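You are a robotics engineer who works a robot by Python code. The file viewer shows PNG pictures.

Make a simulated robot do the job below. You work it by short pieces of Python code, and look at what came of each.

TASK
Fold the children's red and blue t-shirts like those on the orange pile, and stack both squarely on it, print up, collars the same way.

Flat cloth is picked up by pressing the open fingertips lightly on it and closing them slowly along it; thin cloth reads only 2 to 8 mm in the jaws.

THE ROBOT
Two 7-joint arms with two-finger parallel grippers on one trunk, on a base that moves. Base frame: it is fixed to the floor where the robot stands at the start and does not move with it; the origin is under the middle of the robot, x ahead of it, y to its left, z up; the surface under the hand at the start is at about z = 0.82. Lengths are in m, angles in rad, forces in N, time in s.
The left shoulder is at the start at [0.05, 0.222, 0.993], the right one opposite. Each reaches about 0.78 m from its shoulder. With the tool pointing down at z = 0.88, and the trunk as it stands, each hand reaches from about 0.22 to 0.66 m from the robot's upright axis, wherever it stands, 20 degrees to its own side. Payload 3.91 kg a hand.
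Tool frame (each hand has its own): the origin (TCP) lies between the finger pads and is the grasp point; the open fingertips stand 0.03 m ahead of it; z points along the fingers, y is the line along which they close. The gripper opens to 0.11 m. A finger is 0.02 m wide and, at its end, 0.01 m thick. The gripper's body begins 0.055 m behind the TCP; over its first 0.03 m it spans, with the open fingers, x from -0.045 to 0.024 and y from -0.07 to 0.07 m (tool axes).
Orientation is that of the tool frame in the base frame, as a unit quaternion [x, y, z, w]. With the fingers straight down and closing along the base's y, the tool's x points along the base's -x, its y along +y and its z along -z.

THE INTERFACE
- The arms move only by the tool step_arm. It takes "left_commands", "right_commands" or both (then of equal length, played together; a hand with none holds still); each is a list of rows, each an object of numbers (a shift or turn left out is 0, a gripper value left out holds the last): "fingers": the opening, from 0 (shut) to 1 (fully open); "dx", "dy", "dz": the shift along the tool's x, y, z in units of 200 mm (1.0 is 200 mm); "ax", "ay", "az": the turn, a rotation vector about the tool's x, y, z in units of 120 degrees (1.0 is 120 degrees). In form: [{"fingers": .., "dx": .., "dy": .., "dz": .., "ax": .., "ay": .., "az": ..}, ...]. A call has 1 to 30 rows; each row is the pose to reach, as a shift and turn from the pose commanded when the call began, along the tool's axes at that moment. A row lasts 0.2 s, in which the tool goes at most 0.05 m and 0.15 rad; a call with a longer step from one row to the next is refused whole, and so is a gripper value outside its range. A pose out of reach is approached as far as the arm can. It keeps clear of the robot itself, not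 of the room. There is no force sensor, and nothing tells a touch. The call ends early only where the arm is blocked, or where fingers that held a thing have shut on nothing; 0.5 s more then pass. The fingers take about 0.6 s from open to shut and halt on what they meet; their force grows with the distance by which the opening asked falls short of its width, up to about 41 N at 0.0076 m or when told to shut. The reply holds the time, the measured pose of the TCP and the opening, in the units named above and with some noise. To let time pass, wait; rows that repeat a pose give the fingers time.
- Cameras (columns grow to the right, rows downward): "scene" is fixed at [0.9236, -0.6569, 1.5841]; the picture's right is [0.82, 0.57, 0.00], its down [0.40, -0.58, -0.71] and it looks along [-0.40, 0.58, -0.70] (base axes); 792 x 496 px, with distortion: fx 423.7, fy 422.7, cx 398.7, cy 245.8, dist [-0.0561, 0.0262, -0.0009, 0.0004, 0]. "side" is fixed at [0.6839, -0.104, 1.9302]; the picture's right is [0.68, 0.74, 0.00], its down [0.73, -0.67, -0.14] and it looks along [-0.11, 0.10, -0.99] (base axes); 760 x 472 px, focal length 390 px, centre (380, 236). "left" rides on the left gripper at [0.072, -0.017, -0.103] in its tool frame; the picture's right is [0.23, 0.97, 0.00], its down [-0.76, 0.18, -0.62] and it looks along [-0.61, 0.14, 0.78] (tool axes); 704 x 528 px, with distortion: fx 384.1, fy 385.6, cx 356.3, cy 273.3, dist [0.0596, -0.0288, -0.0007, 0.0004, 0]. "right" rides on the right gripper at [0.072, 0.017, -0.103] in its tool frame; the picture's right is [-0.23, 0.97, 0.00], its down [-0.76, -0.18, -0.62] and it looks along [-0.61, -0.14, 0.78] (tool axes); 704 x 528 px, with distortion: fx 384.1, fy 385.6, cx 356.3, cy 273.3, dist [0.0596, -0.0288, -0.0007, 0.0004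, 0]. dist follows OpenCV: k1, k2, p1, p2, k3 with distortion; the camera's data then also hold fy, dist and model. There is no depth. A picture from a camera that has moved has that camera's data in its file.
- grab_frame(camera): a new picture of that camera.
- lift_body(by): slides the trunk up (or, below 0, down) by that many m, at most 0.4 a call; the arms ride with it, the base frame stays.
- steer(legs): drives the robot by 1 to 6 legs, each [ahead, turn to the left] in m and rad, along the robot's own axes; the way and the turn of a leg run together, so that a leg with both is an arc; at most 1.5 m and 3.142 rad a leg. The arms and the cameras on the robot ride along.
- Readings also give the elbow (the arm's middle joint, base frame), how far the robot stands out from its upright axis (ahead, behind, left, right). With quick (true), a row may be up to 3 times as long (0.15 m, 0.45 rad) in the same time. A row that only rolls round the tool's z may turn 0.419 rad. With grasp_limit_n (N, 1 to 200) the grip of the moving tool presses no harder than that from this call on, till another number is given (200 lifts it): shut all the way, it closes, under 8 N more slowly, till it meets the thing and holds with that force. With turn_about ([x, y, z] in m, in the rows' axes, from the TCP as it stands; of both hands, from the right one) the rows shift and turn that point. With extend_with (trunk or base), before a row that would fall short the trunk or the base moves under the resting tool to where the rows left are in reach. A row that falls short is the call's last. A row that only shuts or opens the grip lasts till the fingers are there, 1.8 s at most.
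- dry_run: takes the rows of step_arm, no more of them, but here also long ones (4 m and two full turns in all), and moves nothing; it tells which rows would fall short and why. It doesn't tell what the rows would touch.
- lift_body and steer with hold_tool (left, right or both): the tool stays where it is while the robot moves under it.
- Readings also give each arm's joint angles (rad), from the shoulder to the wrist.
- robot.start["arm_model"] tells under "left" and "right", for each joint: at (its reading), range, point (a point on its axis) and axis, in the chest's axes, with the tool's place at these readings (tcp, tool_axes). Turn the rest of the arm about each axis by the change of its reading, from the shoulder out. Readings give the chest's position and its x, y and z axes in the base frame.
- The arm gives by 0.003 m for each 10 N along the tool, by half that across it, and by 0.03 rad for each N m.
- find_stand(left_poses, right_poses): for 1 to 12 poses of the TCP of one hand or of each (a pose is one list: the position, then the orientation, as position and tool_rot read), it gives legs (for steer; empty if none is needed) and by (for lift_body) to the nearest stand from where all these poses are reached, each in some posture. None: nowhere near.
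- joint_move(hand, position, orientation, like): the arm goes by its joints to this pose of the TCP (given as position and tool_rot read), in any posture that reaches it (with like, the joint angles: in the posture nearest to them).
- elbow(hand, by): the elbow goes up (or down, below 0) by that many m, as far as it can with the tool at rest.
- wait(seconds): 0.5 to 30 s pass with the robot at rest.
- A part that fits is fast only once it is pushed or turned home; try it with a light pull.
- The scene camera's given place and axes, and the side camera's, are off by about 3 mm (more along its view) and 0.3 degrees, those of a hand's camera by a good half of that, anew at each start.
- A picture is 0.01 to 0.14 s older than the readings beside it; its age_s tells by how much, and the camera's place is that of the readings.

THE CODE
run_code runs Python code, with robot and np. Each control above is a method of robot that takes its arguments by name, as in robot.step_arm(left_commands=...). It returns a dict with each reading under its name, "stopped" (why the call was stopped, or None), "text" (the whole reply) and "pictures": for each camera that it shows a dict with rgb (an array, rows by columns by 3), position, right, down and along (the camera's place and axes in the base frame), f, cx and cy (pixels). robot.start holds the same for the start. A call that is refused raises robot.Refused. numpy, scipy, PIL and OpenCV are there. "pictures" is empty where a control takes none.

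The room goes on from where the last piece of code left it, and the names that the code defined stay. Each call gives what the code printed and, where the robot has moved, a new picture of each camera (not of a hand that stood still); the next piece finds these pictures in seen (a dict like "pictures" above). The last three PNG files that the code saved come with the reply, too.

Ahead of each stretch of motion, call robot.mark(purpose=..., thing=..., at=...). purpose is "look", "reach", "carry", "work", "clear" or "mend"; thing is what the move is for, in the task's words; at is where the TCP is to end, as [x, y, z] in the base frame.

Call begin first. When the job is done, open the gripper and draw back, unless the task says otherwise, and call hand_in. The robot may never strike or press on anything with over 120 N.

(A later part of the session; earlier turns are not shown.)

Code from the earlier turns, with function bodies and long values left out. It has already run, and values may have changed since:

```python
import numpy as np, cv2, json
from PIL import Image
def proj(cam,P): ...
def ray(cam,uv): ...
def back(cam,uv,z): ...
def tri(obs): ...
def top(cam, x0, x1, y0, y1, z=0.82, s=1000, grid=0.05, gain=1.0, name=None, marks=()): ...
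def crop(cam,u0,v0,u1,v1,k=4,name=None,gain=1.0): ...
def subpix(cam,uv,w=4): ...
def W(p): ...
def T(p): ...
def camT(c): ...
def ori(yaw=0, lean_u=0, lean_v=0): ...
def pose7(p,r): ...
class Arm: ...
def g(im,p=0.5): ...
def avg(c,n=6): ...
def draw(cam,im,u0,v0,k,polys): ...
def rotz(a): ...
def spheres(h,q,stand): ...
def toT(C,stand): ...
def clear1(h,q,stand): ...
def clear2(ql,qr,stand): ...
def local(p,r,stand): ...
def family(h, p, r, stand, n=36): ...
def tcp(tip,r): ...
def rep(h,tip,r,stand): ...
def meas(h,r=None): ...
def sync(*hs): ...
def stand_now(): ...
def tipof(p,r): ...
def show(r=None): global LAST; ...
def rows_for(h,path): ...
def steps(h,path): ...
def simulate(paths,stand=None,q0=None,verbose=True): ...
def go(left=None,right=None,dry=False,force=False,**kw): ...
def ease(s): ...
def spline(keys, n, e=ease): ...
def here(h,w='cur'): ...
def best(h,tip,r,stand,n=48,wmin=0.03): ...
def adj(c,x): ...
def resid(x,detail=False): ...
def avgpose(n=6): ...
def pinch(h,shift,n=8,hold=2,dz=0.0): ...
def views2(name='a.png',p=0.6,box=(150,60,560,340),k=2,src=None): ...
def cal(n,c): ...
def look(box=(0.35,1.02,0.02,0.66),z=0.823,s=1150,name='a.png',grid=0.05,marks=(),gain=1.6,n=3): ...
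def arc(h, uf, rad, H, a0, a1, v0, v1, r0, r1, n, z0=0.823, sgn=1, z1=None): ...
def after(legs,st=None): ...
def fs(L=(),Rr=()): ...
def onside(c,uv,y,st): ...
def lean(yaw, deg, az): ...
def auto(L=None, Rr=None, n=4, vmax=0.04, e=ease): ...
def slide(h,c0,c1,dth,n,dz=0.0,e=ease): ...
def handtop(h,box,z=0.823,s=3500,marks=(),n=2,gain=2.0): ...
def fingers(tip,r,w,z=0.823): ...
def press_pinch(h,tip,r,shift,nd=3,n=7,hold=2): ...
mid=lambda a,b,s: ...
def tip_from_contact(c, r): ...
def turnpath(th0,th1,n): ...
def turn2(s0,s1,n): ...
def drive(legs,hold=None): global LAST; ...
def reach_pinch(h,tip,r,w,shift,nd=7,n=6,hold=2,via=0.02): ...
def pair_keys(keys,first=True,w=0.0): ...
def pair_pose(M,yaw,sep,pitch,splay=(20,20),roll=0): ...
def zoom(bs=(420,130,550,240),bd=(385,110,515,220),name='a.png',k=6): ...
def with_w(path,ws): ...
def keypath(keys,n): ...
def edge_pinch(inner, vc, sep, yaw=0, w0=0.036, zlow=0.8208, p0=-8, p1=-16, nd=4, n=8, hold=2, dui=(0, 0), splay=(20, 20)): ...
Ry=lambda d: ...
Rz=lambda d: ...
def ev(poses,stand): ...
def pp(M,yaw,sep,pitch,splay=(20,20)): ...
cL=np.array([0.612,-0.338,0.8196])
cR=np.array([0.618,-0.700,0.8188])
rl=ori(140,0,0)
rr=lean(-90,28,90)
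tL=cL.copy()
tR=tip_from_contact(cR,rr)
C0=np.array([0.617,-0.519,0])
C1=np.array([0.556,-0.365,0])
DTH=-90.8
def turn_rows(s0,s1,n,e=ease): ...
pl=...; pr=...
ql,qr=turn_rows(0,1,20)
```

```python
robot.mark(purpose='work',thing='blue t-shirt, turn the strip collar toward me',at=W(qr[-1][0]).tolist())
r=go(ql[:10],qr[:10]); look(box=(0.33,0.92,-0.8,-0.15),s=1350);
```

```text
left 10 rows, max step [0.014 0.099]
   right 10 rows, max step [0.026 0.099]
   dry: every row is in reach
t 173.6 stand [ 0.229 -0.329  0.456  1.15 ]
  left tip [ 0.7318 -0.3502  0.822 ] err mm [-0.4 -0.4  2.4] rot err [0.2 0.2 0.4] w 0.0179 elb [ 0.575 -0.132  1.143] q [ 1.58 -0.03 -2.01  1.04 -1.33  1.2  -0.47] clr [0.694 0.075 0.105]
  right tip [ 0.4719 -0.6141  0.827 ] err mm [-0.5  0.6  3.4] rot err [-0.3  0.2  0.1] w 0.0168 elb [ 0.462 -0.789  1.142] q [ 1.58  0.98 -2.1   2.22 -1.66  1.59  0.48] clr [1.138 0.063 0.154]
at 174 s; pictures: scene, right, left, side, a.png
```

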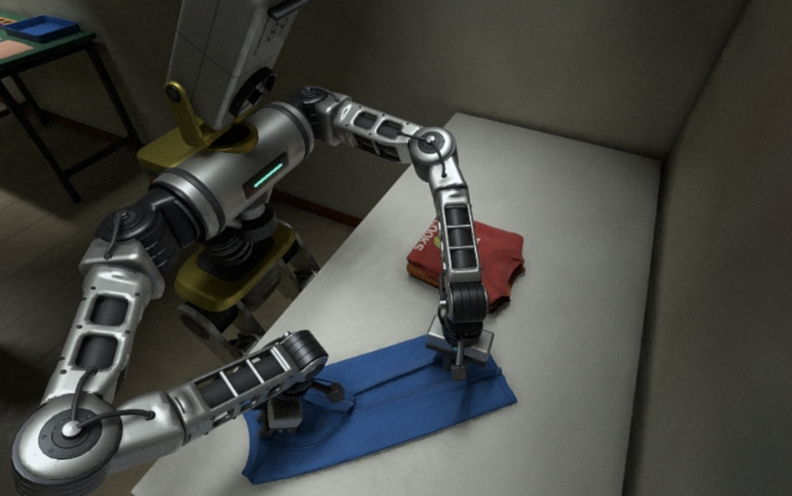

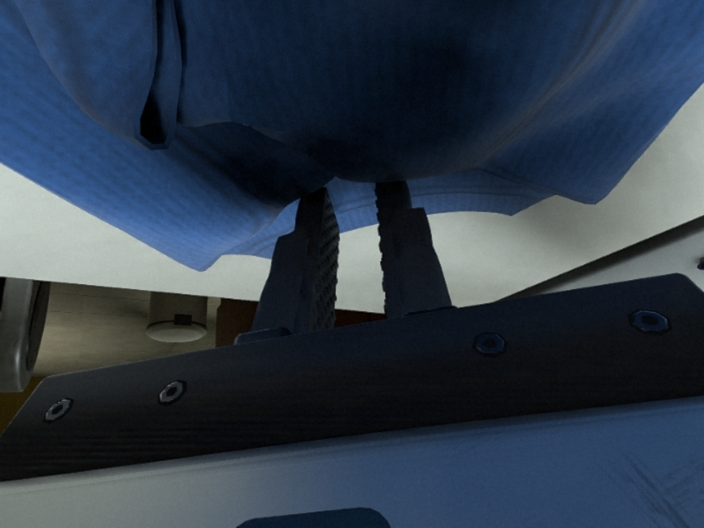

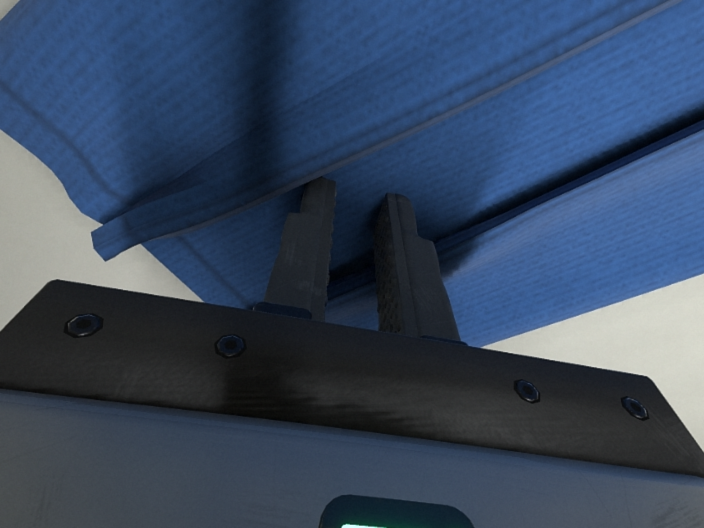

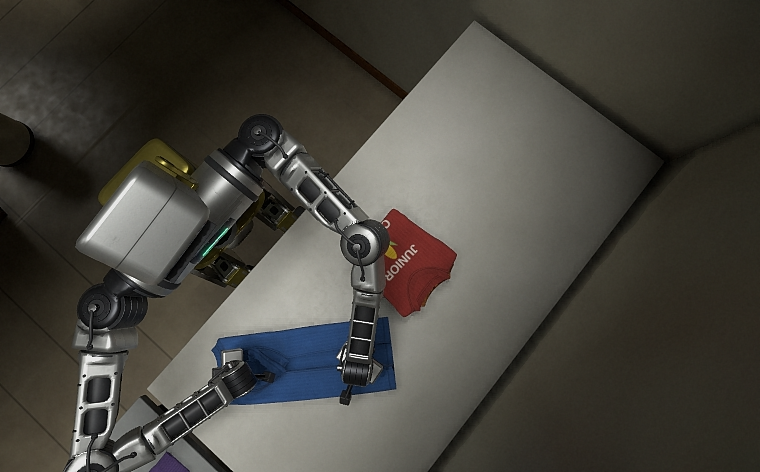

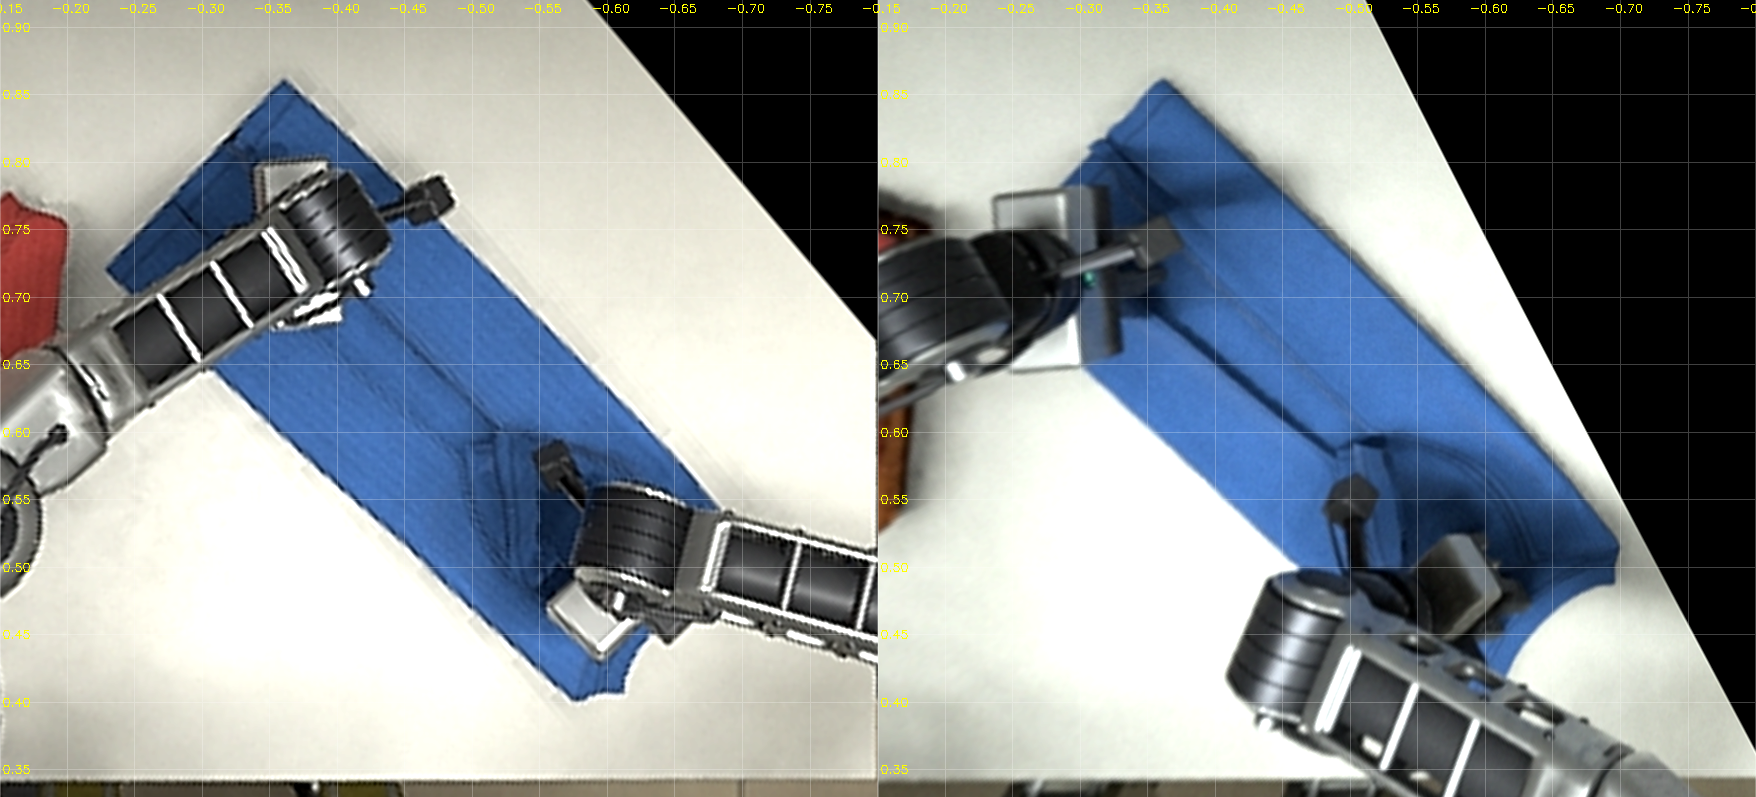

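```python
qr2=[(p+[0,0,-0.0007],r_,w) for p,r_,w in qr[10:]]
r=go(ql[10:],qr2); look(box=(0.30,0.92,-0.65,-0.05),s=1400);
```

```text
left 10 rows, max step [0.009 0.099]
   right 10 rows, max step [0.03  0.099]
   dry: every row is in reach
t 176.0 stand [ 0.229 -0.329  0.45   1.15 ]
  left tip [ 0.7378 -0.3629  0.8221] err mm [ 0.9 -0.4  2.5] rot err [0.1 0.3 0.3] w 0.0179 elb [ 0.573 -0.146  1.131] q [ 1.53 -0.08 -1.96  0.95 -1.37  1.24 -1.29] clr [0.694 0.076 0.102]
  right tip [ 0.3655 -0.3622  0.8263] err mm [-0.5  1.4  3.4] rot err [-0.5  0.4 -0. ] w 0.0167 elb [ 0.558 -0.632  1.075] q [ 1.33  0.35 -1.88  2.22 -1.51  1.25  1.85] clr [0.943 0.062 0.109]
at 176 s; pictures: scene, right, left, side, a.png
```

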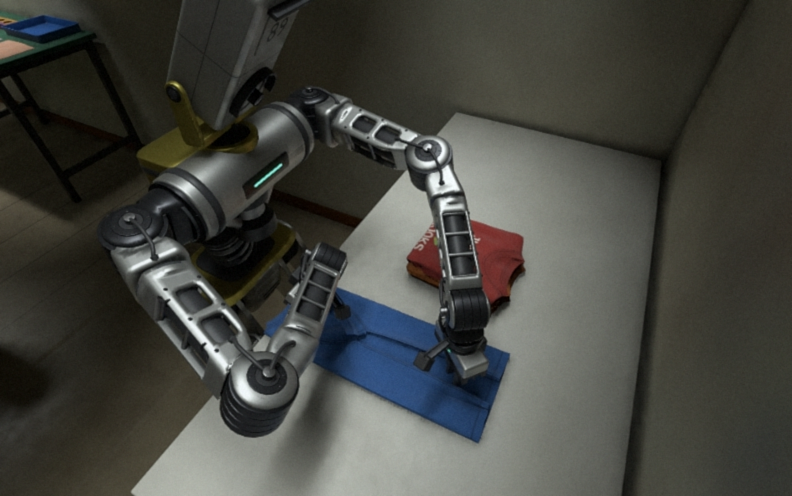

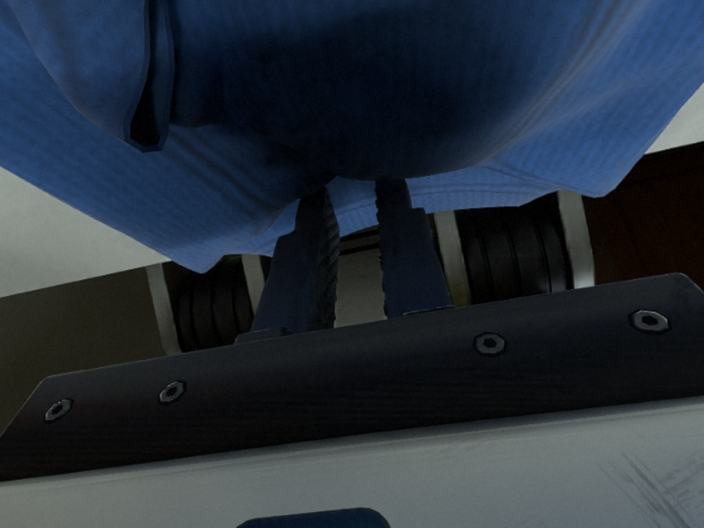

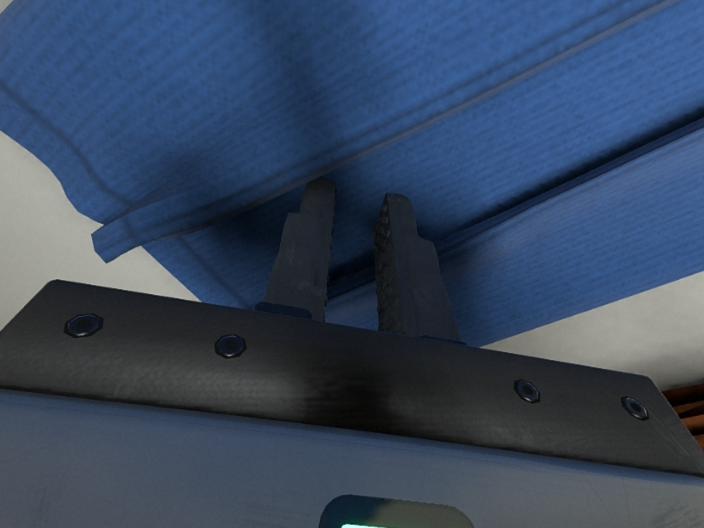

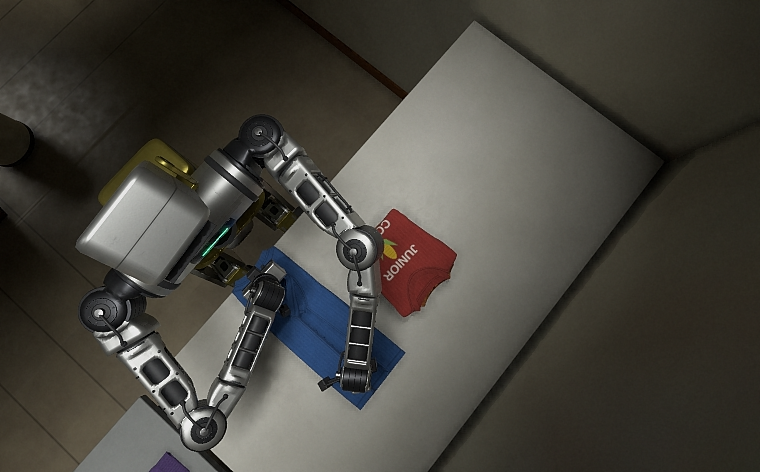

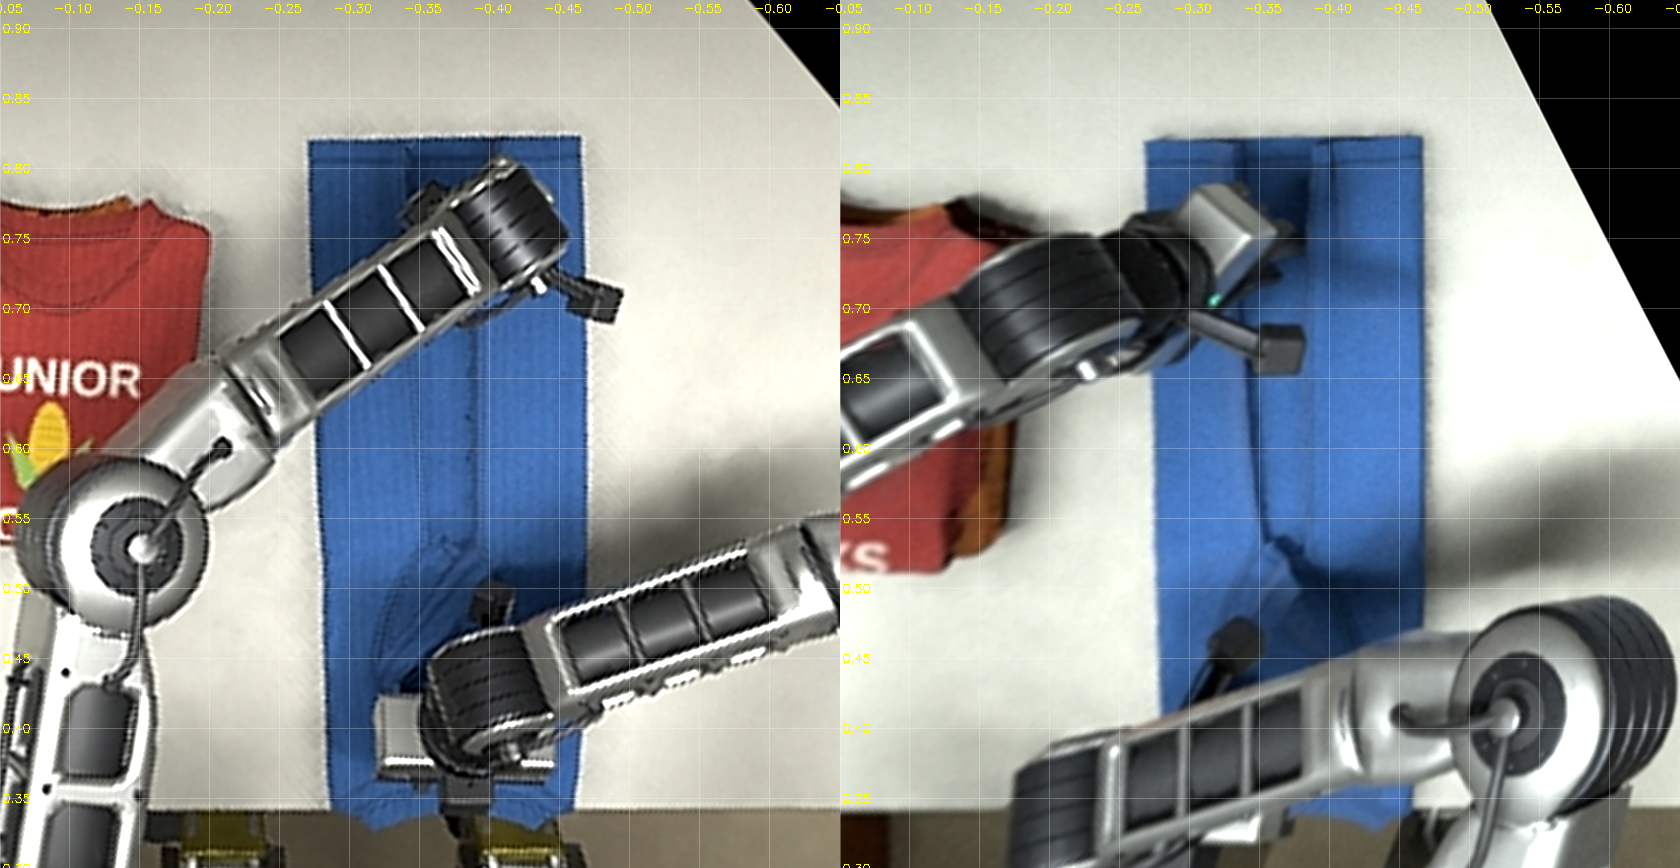

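```python
def far_pose(inner,vc,sep,yaw,w,p,zlow,splay,dui=(0,0),dz=(0,0)):
    # the inner (near) finger's face stays at inner; the outer (far) finger is on the table
    Q=Rz(yaw); wa=max(w,0.009); z=zlow+(wa/2+0.004)*np.sin(np.radians(p))
    M=np.array([inner,vc,z])+Q.apply([wa/2*np.cos(np.radians(p)),0,0]); P=pair_pose(M,yaw,sep,p,splay)
    return {h:(P[h][0]+Q.apply([d,0,0])+[0,0,0.01*np.sin(np.radians(sp))+z_],P[h][1]) for h,d,sp,z_ in zip(('left','right'),dui,splay,dz)}
def far_close(inner,vc,sep,yaw,w0,p0,p1,zlow,splay,n=8,hold=2,**kw):
    out={'left':[],'right':[]}
    for i in range(1,n+1):
        w=w0*(1-i/n); P=far_pose(inner,vc,sep,yaw,w,p0+(p1-p0)*min(1,i/(n*0.75)),zlow,splay,**kw)
        for h in out: out[h].append((tcp(*P[h]),P[h][1],w))
    return [out[h]+[out[h][-1]]*hold for h in('left','right')]
HP=dict(inner=0.789,vc=-0.368,sep=0.155,yaw=0.8,zlow=0.8197,splay=(18,18))
P=far_pose(w=0.038,p=4,**HP); print(P['left'][0],P['right'][0])
hl=here('left'); hr=here('right')
KL=[hl,(0.15,hl[1]+[0.002,0.002,0.03],hl[2],0.018),(0.7,P['left'][0]+[-0.01,0,0.04],mid(hl[2],P['left'][1],0.95),0.038),(1,P['left'][0]+[0,0,0.022],P['left'][1],0.038)]
KR=[hr,(0.15,hr[1]+[0.012,-0.003,0.045],mid(hr[2],P['right'][1],0.1),0.018),(0.5,(0.60,-0.44,0.885),mid(hr[2],P['right'][1],0.55),0.028),(0.85,P['right'][0]+[-0.025,-0.002,0.04],mid(hr[2],P['right'][1],0.93),0.038),(1,P['right'][0]+[0,0,0.022],P['right'][1],0.038)]
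pl,pr=auto(KL,KR,n=14,vmax=0.046); go(pl,pr,dry=True)
```

```text
[ 0.8068698  -0.29024292  0.82439457] [ 0.80903394 -0.44522781  0.82439457]
   left 22 rows, max step [0.014 0.079]
   right 22 rows, max step [0.046 0.126]
   dry: every row is in reach
   sim left {'-err': (-0.0, 21), 'margin': (0.335, 0, 2), 'wall': (0.678, 14), 'table': (0.08, 0), 'body': (0.102, 0)} [ 1.48  0.12 -1.8   0.7  -1.13  1.24 -1.06]
   sim right {'-err': (-0.0, 21), 'margin': (0.212, 4, 4), 'wall': (0.945, 0), 'table': (0.071, 0), 'body': (0.086, 3)} [ 1.38  0.34 -1.54  0.81 -1.36  1.36 -1.14]
   sim both {'arms': (0.03, 15)}
at 177 s; pictures: scene, side
```

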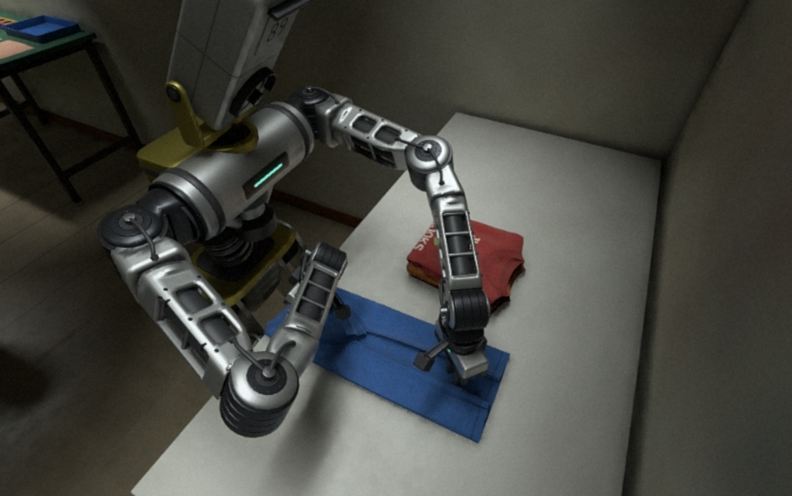

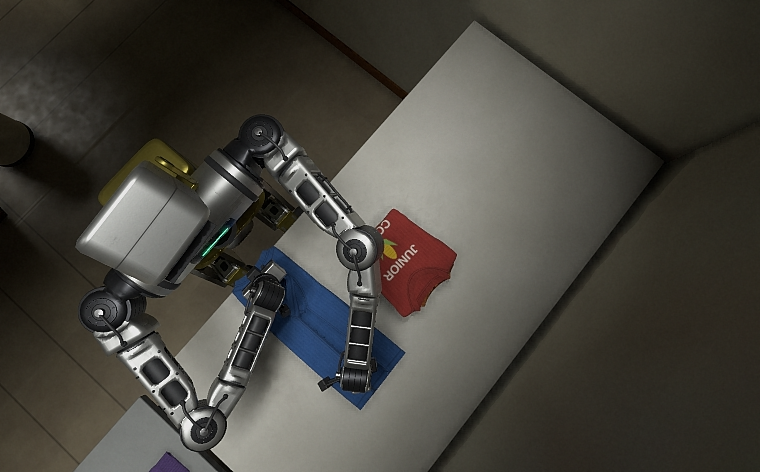

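```python
robot.mark(purpose='reach',thing='blue t-shirt, both hem corners',at=W((0.81,-0.368,0.853)).tolist())
KL=[hl,(0.13,hl[1]+[0.002,0.002,0.03],hl[2],0.018),(0.6,P['left'][0]+[-0.008,0.002,0.04],mid(hl[2],P['left'][1],0.95),0.038),(1,P['left'][0]+[0,0,0.022],P['left'][1],0.038)]
KR=[hr,(0.13,hr[1]+[0.010,-0.002,0.045],mid(hr[2],P['right'][1],0.08),0.018),(0.54,(0.60,-0.45,0.885),mid(hr[2],P['right'][1],0.56),0.028),(0.89,P['right'][0]+[-0.028,-0.006,0.038],mid(hr[2],P['right'][1],0.94),0.038),(1,P['right'][0]+[0,0,0.022],P['right'][1],0.038)]
pl,pr=auto(KL,KR,n=14,vmax=0.046); q,wst=simulate({'left':pl,'right':pr}); assert wst[('both','arms')][0]>0.025
r=go(pl,pr)
Image.fromarray(np.hstack([handtop('left',(0.74,0.88,-0.36,-0.22),z=0.825,s=5000,gain=1.5,marks=fingers(*P['left'],0.038)),handtop('right',(0.74,0.88,-0.52,-0.38),z=0.825,s=5000,gain=2.0,marks=fingers(*P['right'],0.038))])).save('b.png')
look(box=(0.30,0.92,-0.65,-0.05),s=1400);
```

```text
sim left {'-err': (-0.0, 19), 'margin': (0.337, 0, 2), 'wall': (0.679, 11), 'table': (0.082, 0), 'body': (0.102, 0)} [ 1.48  0.12 -1.8   0.7  -1.13  1.24 -1.06]
   sim right {'-err': (-0.0, 19), 'margin': (0.214, 4, 4), 'wall': (0.945, 0), 'table': (0.074, 0), 'body': (0.086, 3)} [ 1.39  0.34 -1.54  0.81 -1.36  1.36 -1.14]
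   sim both {'arms': (0.039, 19)} 
   left 20 rows, max step [0.018 0.101]
   right 20 rows, max step [0.044 0.126]
   dry: every row is in reach
t 181.3 stand [ 0.229 -0.329  0.45   1.152]
  left tip [ 0.8066 -0.2903  0.8461] err mm [-0.1 -0.1 -0.3] rot err [0.2 0.3 0. ] w 0.0379 elb [ 0.573 -0.089  1.117] q [ 1.47  0.12 -1.79  0.7  -1.14  1.25 -1.06] clr [0.692 0.091 0.113]
  right tip [ 0.8091 -0.4454  0.8454] err mm [ 0.4 -0.1 -1. ] rot err [-0.3  0.6 -0.2] w 0.0377 elb [ 0.565 -0.625  1.096] q [ 1.37  0.33 -1.51  0.79 -1.39  1.37 -1.14] clr [1.048 0.09  0.125]
at 182 s; pictures: scene, right, left, side, b.png, a.png
```

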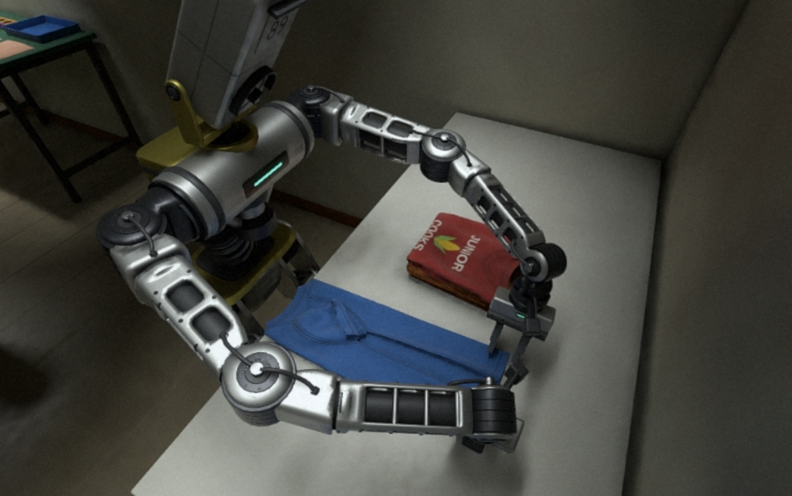

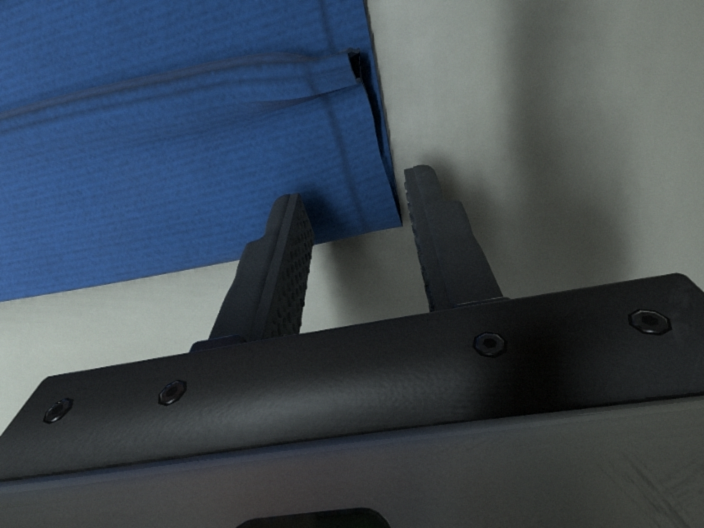

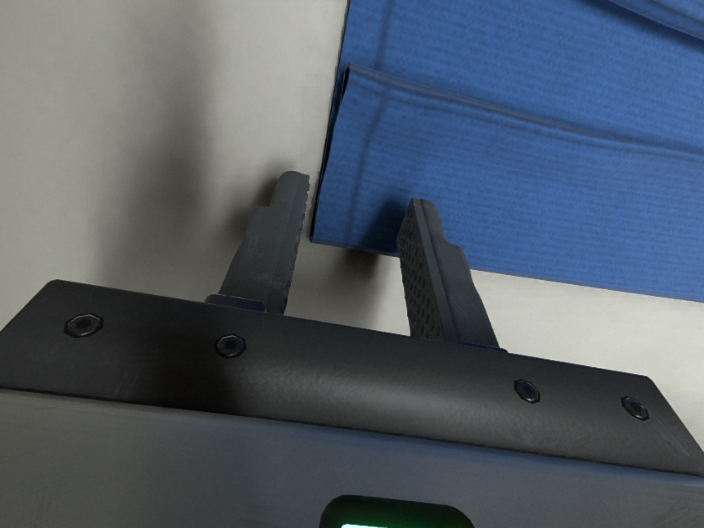

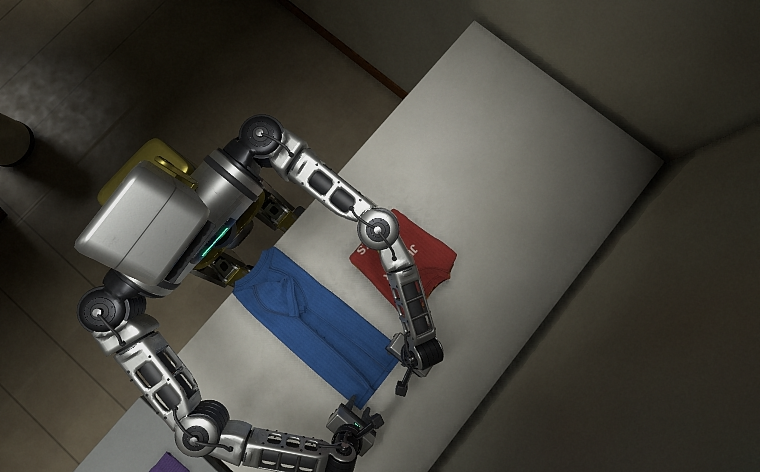

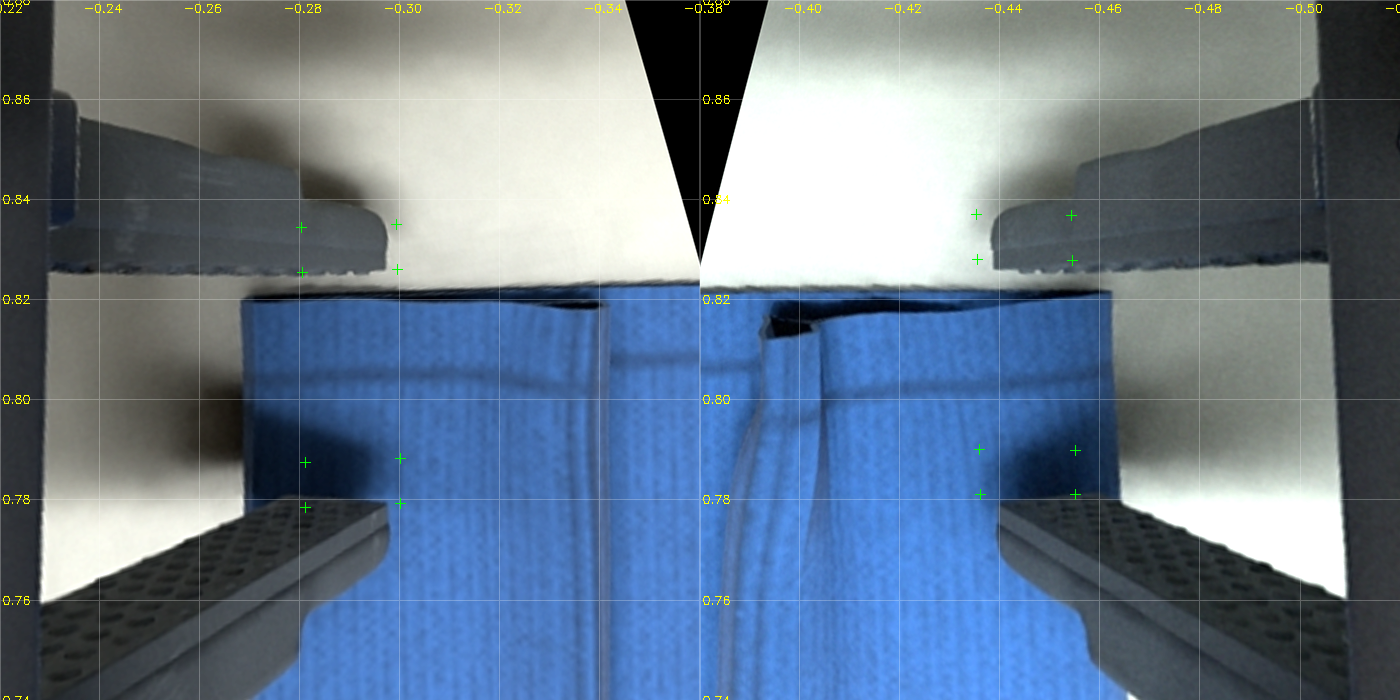

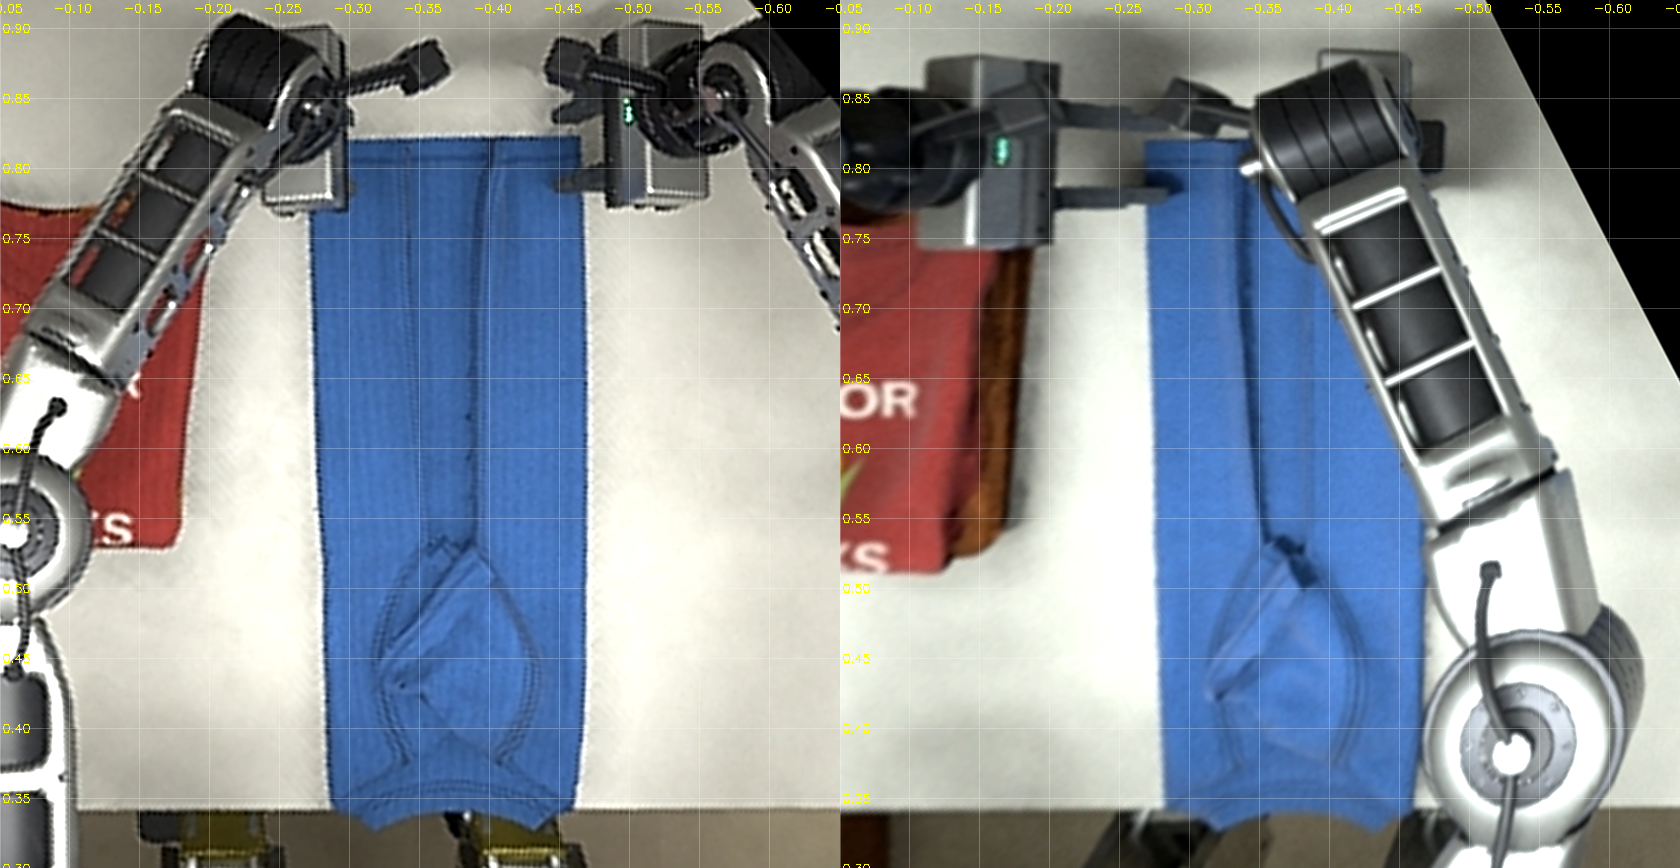

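```python
HP=dict(inner=0.789,vc=-0.366,sep=0.153,yaw=0.5,zlow=0.8197,splay=(18,18),dz=(0.0003,0.001))
P=far_pose(w=0.038,p=4,**HP)
cl_,cr_=far_close(w0=0.038,p0=4,p1=9,**HP)
pl=spline([here('left'),(1,*P['left'],0.038)],3); pr=spline([here('right'),(1,*P['right'],0.038)],3)
r=go(pl+[pl[-1]]+cl_,pr+[pr[-1]]+cr_); views2(name='b.png');
```

```text
left 14 rows, max step [0.009 0.015]
   right 14 rows, max step [0.009 0.015]
   dry: every row is in reach
t 185.6 stand [ 0.229 -0.329  0.456  1.152]
  left tip [ 0.7928 -0.2897  0.8255] err mm [ 0.1 -0.2  1.1] rot err [ 0.   0.2 -0.1] w 0.0032 elb [ 0.571 -0.105  1.101] q [ 1.41  0.06 -1.77  0.56 -1.12  1.32 -1.13] clr [0.694 0.065 0.11 ]
  right tip [ 0.7941 -0.443   0.825 ] err mm [ 0.2 -0.3 -0.1] rot err [-0.4  0.4 -0.1] w 0.0027 elb [ 0.565 -0.612  1.085] q [ 1.33  0.28 -1.51  0.71 -1.36  1.42 -1.17] clr [1.046 0.064 0.123]
at 186 s; pictures: scene, right, left, side, b.png
```

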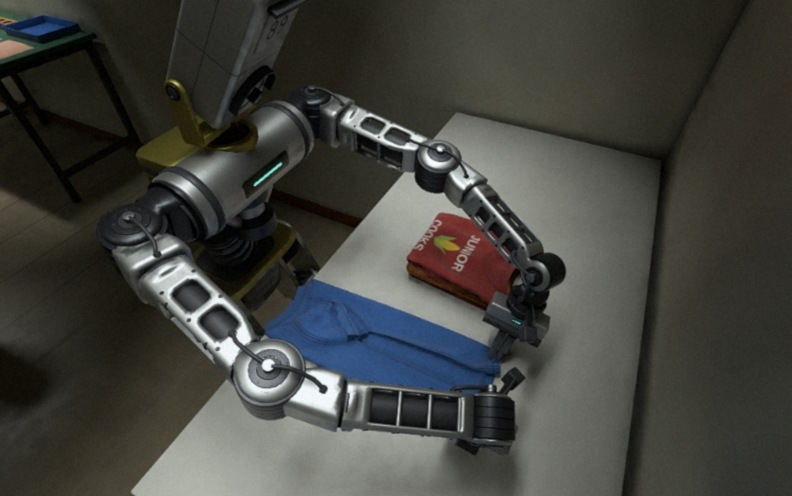

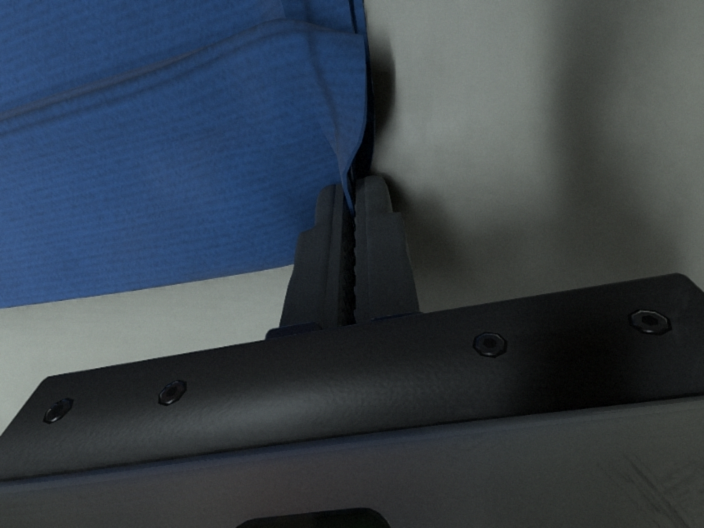

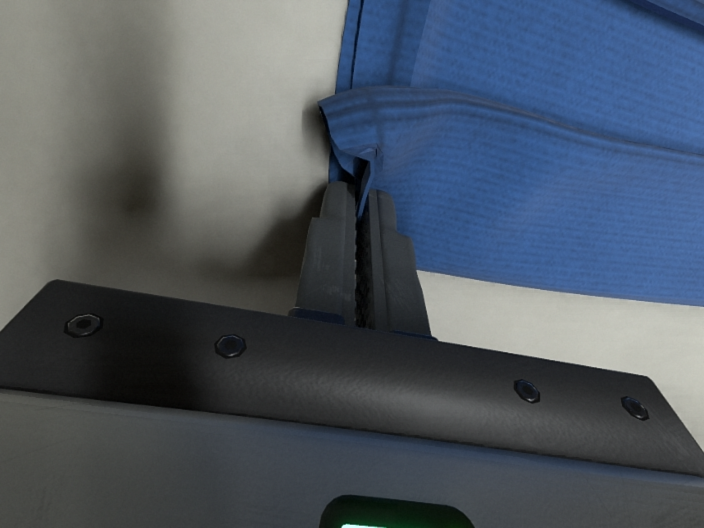

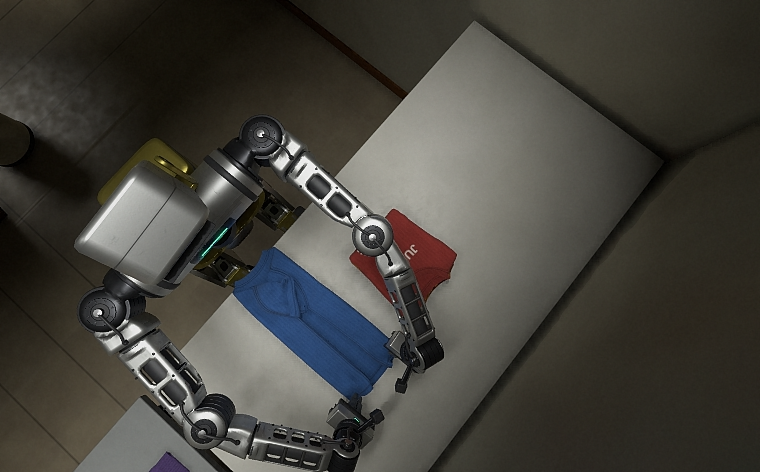

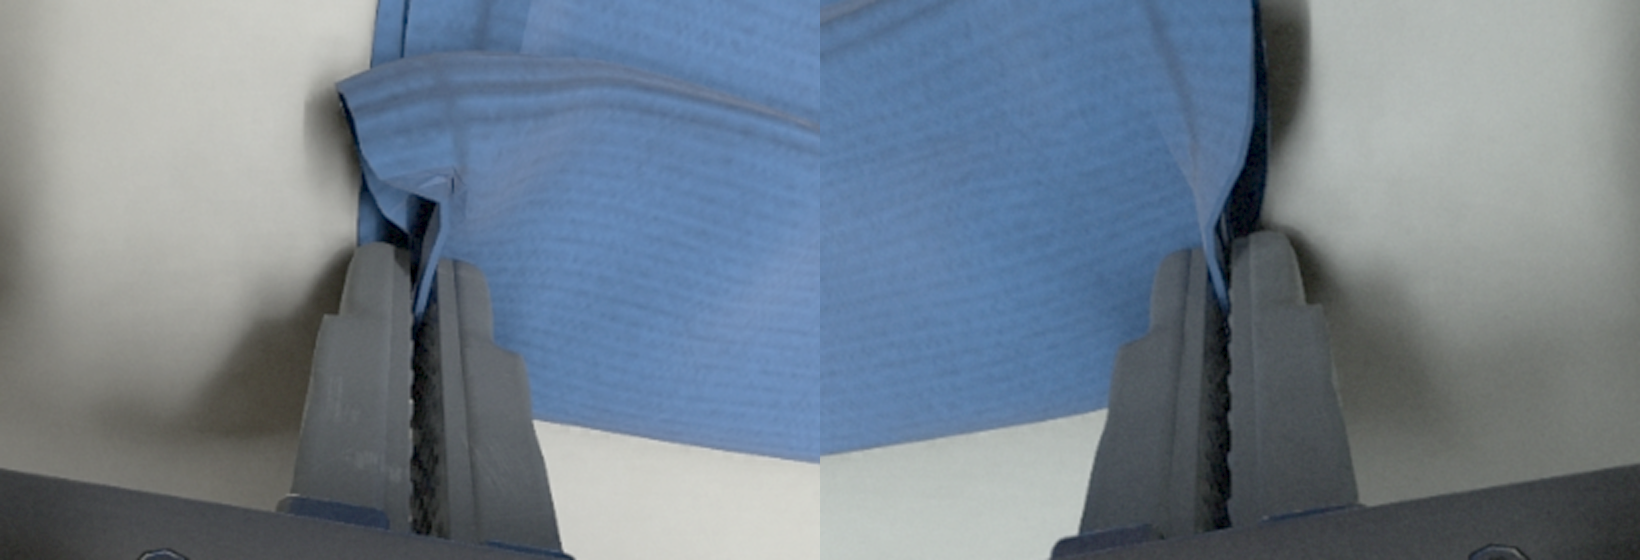

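```python
for st in [(0.17,-0.325,6,1.15),(0.17,-0.32,10,1.15),(0.19,-0.32,10,1.15),(0.19,-0.315,13,1.15),(0.21,-0.32,8,1.15),(0.19,-0.32,10,1.19)]:
    print(st,'pinch',ev(pp((0.615,-0.37,0.827),0,0.145,16),st),ev(pp((0.65,-0.37,0.827),0,0.145,16),st),'up',ev(pp((0.64,-0.37,1.12),0,0.148,-10),st),'over',ev(pp((0.737,-0.085,1.12),0,0.148,-18),st),'mid',ev(pp((0.643,-0.085,1.025),0,0.148,-26),st),'end',ev(pp((0.56,-0.085,0.90),0,0.148,-26),st))
robot.mark(purpose='work',thing='blue t-shirt, fold the hem half over the collar half',at=W((0.425,-0.372,0.87)).tolist())
SP=(18,18)
KL,KR=pair_keys([(0.2,(0.794,-0.366,0.852),0.5,0.155,7,SP),(0.6,(0.795,-0.367,0.925),0.5,0.157,-1,SP),(1,(0.785,-0.368,0.99),0.5,0.158,-12,SP)])
pl,pr=auto(KL,KR,n=9); simulate({'left':pl,'right':pr}); r=go(pl,pr); views2(box=(50,0,650,340),k=1.4,name='b.png'); look(box=(0.30,0.92,-0.65,-0.05),s=1400);
```

```text
(0.17, -0.325, 6, 1.15) pinch [0.45, 0.45] [0.45, 0.45] up [0.5, 0.5] over [0.5, 0.31] mid [0.43, 0.5] end [0.41, 0.49]
(0.17, -0.32, 10, 1.15) pinch [0.45, 0.45] [0.38, 0.45] up [0.5, 0.47] over [0.5, 0.46] mid [0.49, 0.5] end [0.45, 0.5]
(0.19, -0.32, 10, 1.15) pinch [0.45, 0.45] [0.45, 0.45] up [0.5, 0.43] over [0.5, 0.5] mid [0.48, 0.5] end [0.38, 0.5]
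(0.19, -0.315, 13, 1.15) pinch [0.45, 0.45] [0.35, 0.45] up [0.5, 0.37] over [0.5, 0.5] mid [0.49, 0.5] end [0.41, 0.49]
(0.21, -0.32, 8, 1.15) pinch [0.45, 0.45] [0.45, 0.45] up [0.5, 0.45] over [0.5, 0.47] mid [0.4, 0.5] end [0.29, 0.5]
(0.19, -0.32, 10, 1.19) pinch [0.45, 0.45] [0.42, 0.45] up [0.5, 0.39] over [0.5, 0.5] mid [0.5, 0.5] end [0.42, 0.5]
   sim left {'-err': (-0.0, 8), 'margin': (0.501, 0, 2), 'wall': (0.609, 8), 'table': (0.074, 0), 'body': (0.112, 0)} [ 1.8   0.41 -1.79  1.37 -1.3   1.12 -0.68]
   sim right {'-err': (-0.0, 8), 'margin': (0.599, 1, 6), 'wall': (1.047, 0), 'table': (0.074, 0), 'body': (0.125, 0)} [ 1.59  0.64 -1.46  1.45 -1.5   1.33 -0.8 ]
   sim both {'arms': (0.038, 0)} 
   left 9 rows, max step [0.026 0.06 ]
   right 9 rows, max step [0.026 0.06 ]
   dry: every row is in reach
t 187.9 stand [ 0.229 -0.329  0.456  1.149]
  left tip [ 0.7848 -0.2898  0.99  ] err mm [ 0.6 -0.9  0.1] rot err [ 0.1  0.3 -0. ] w 0.0032 elb [ 0.551 -0.006  1.214] q [ 1.82  0.4  -1.81  1.36 -1.28  1.12 -0.69] clr [0.611 0.226 0.129]
  right tip [ 0.7867 -0.4462  0.9893] err mm [ 1.2  0.9 -0.6] rot err [-0.1  0.4 -0. ] w 0.0027 elb [ 0.534 -0.708  1.162] q [ 1.62  0.63 -1.49  1.43 -1.47  1.32 -0.8 ] clr [1.05  0.226 0.14 ]
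at 189 s; pictures: scene, right, left, side, b.png, a.png
```

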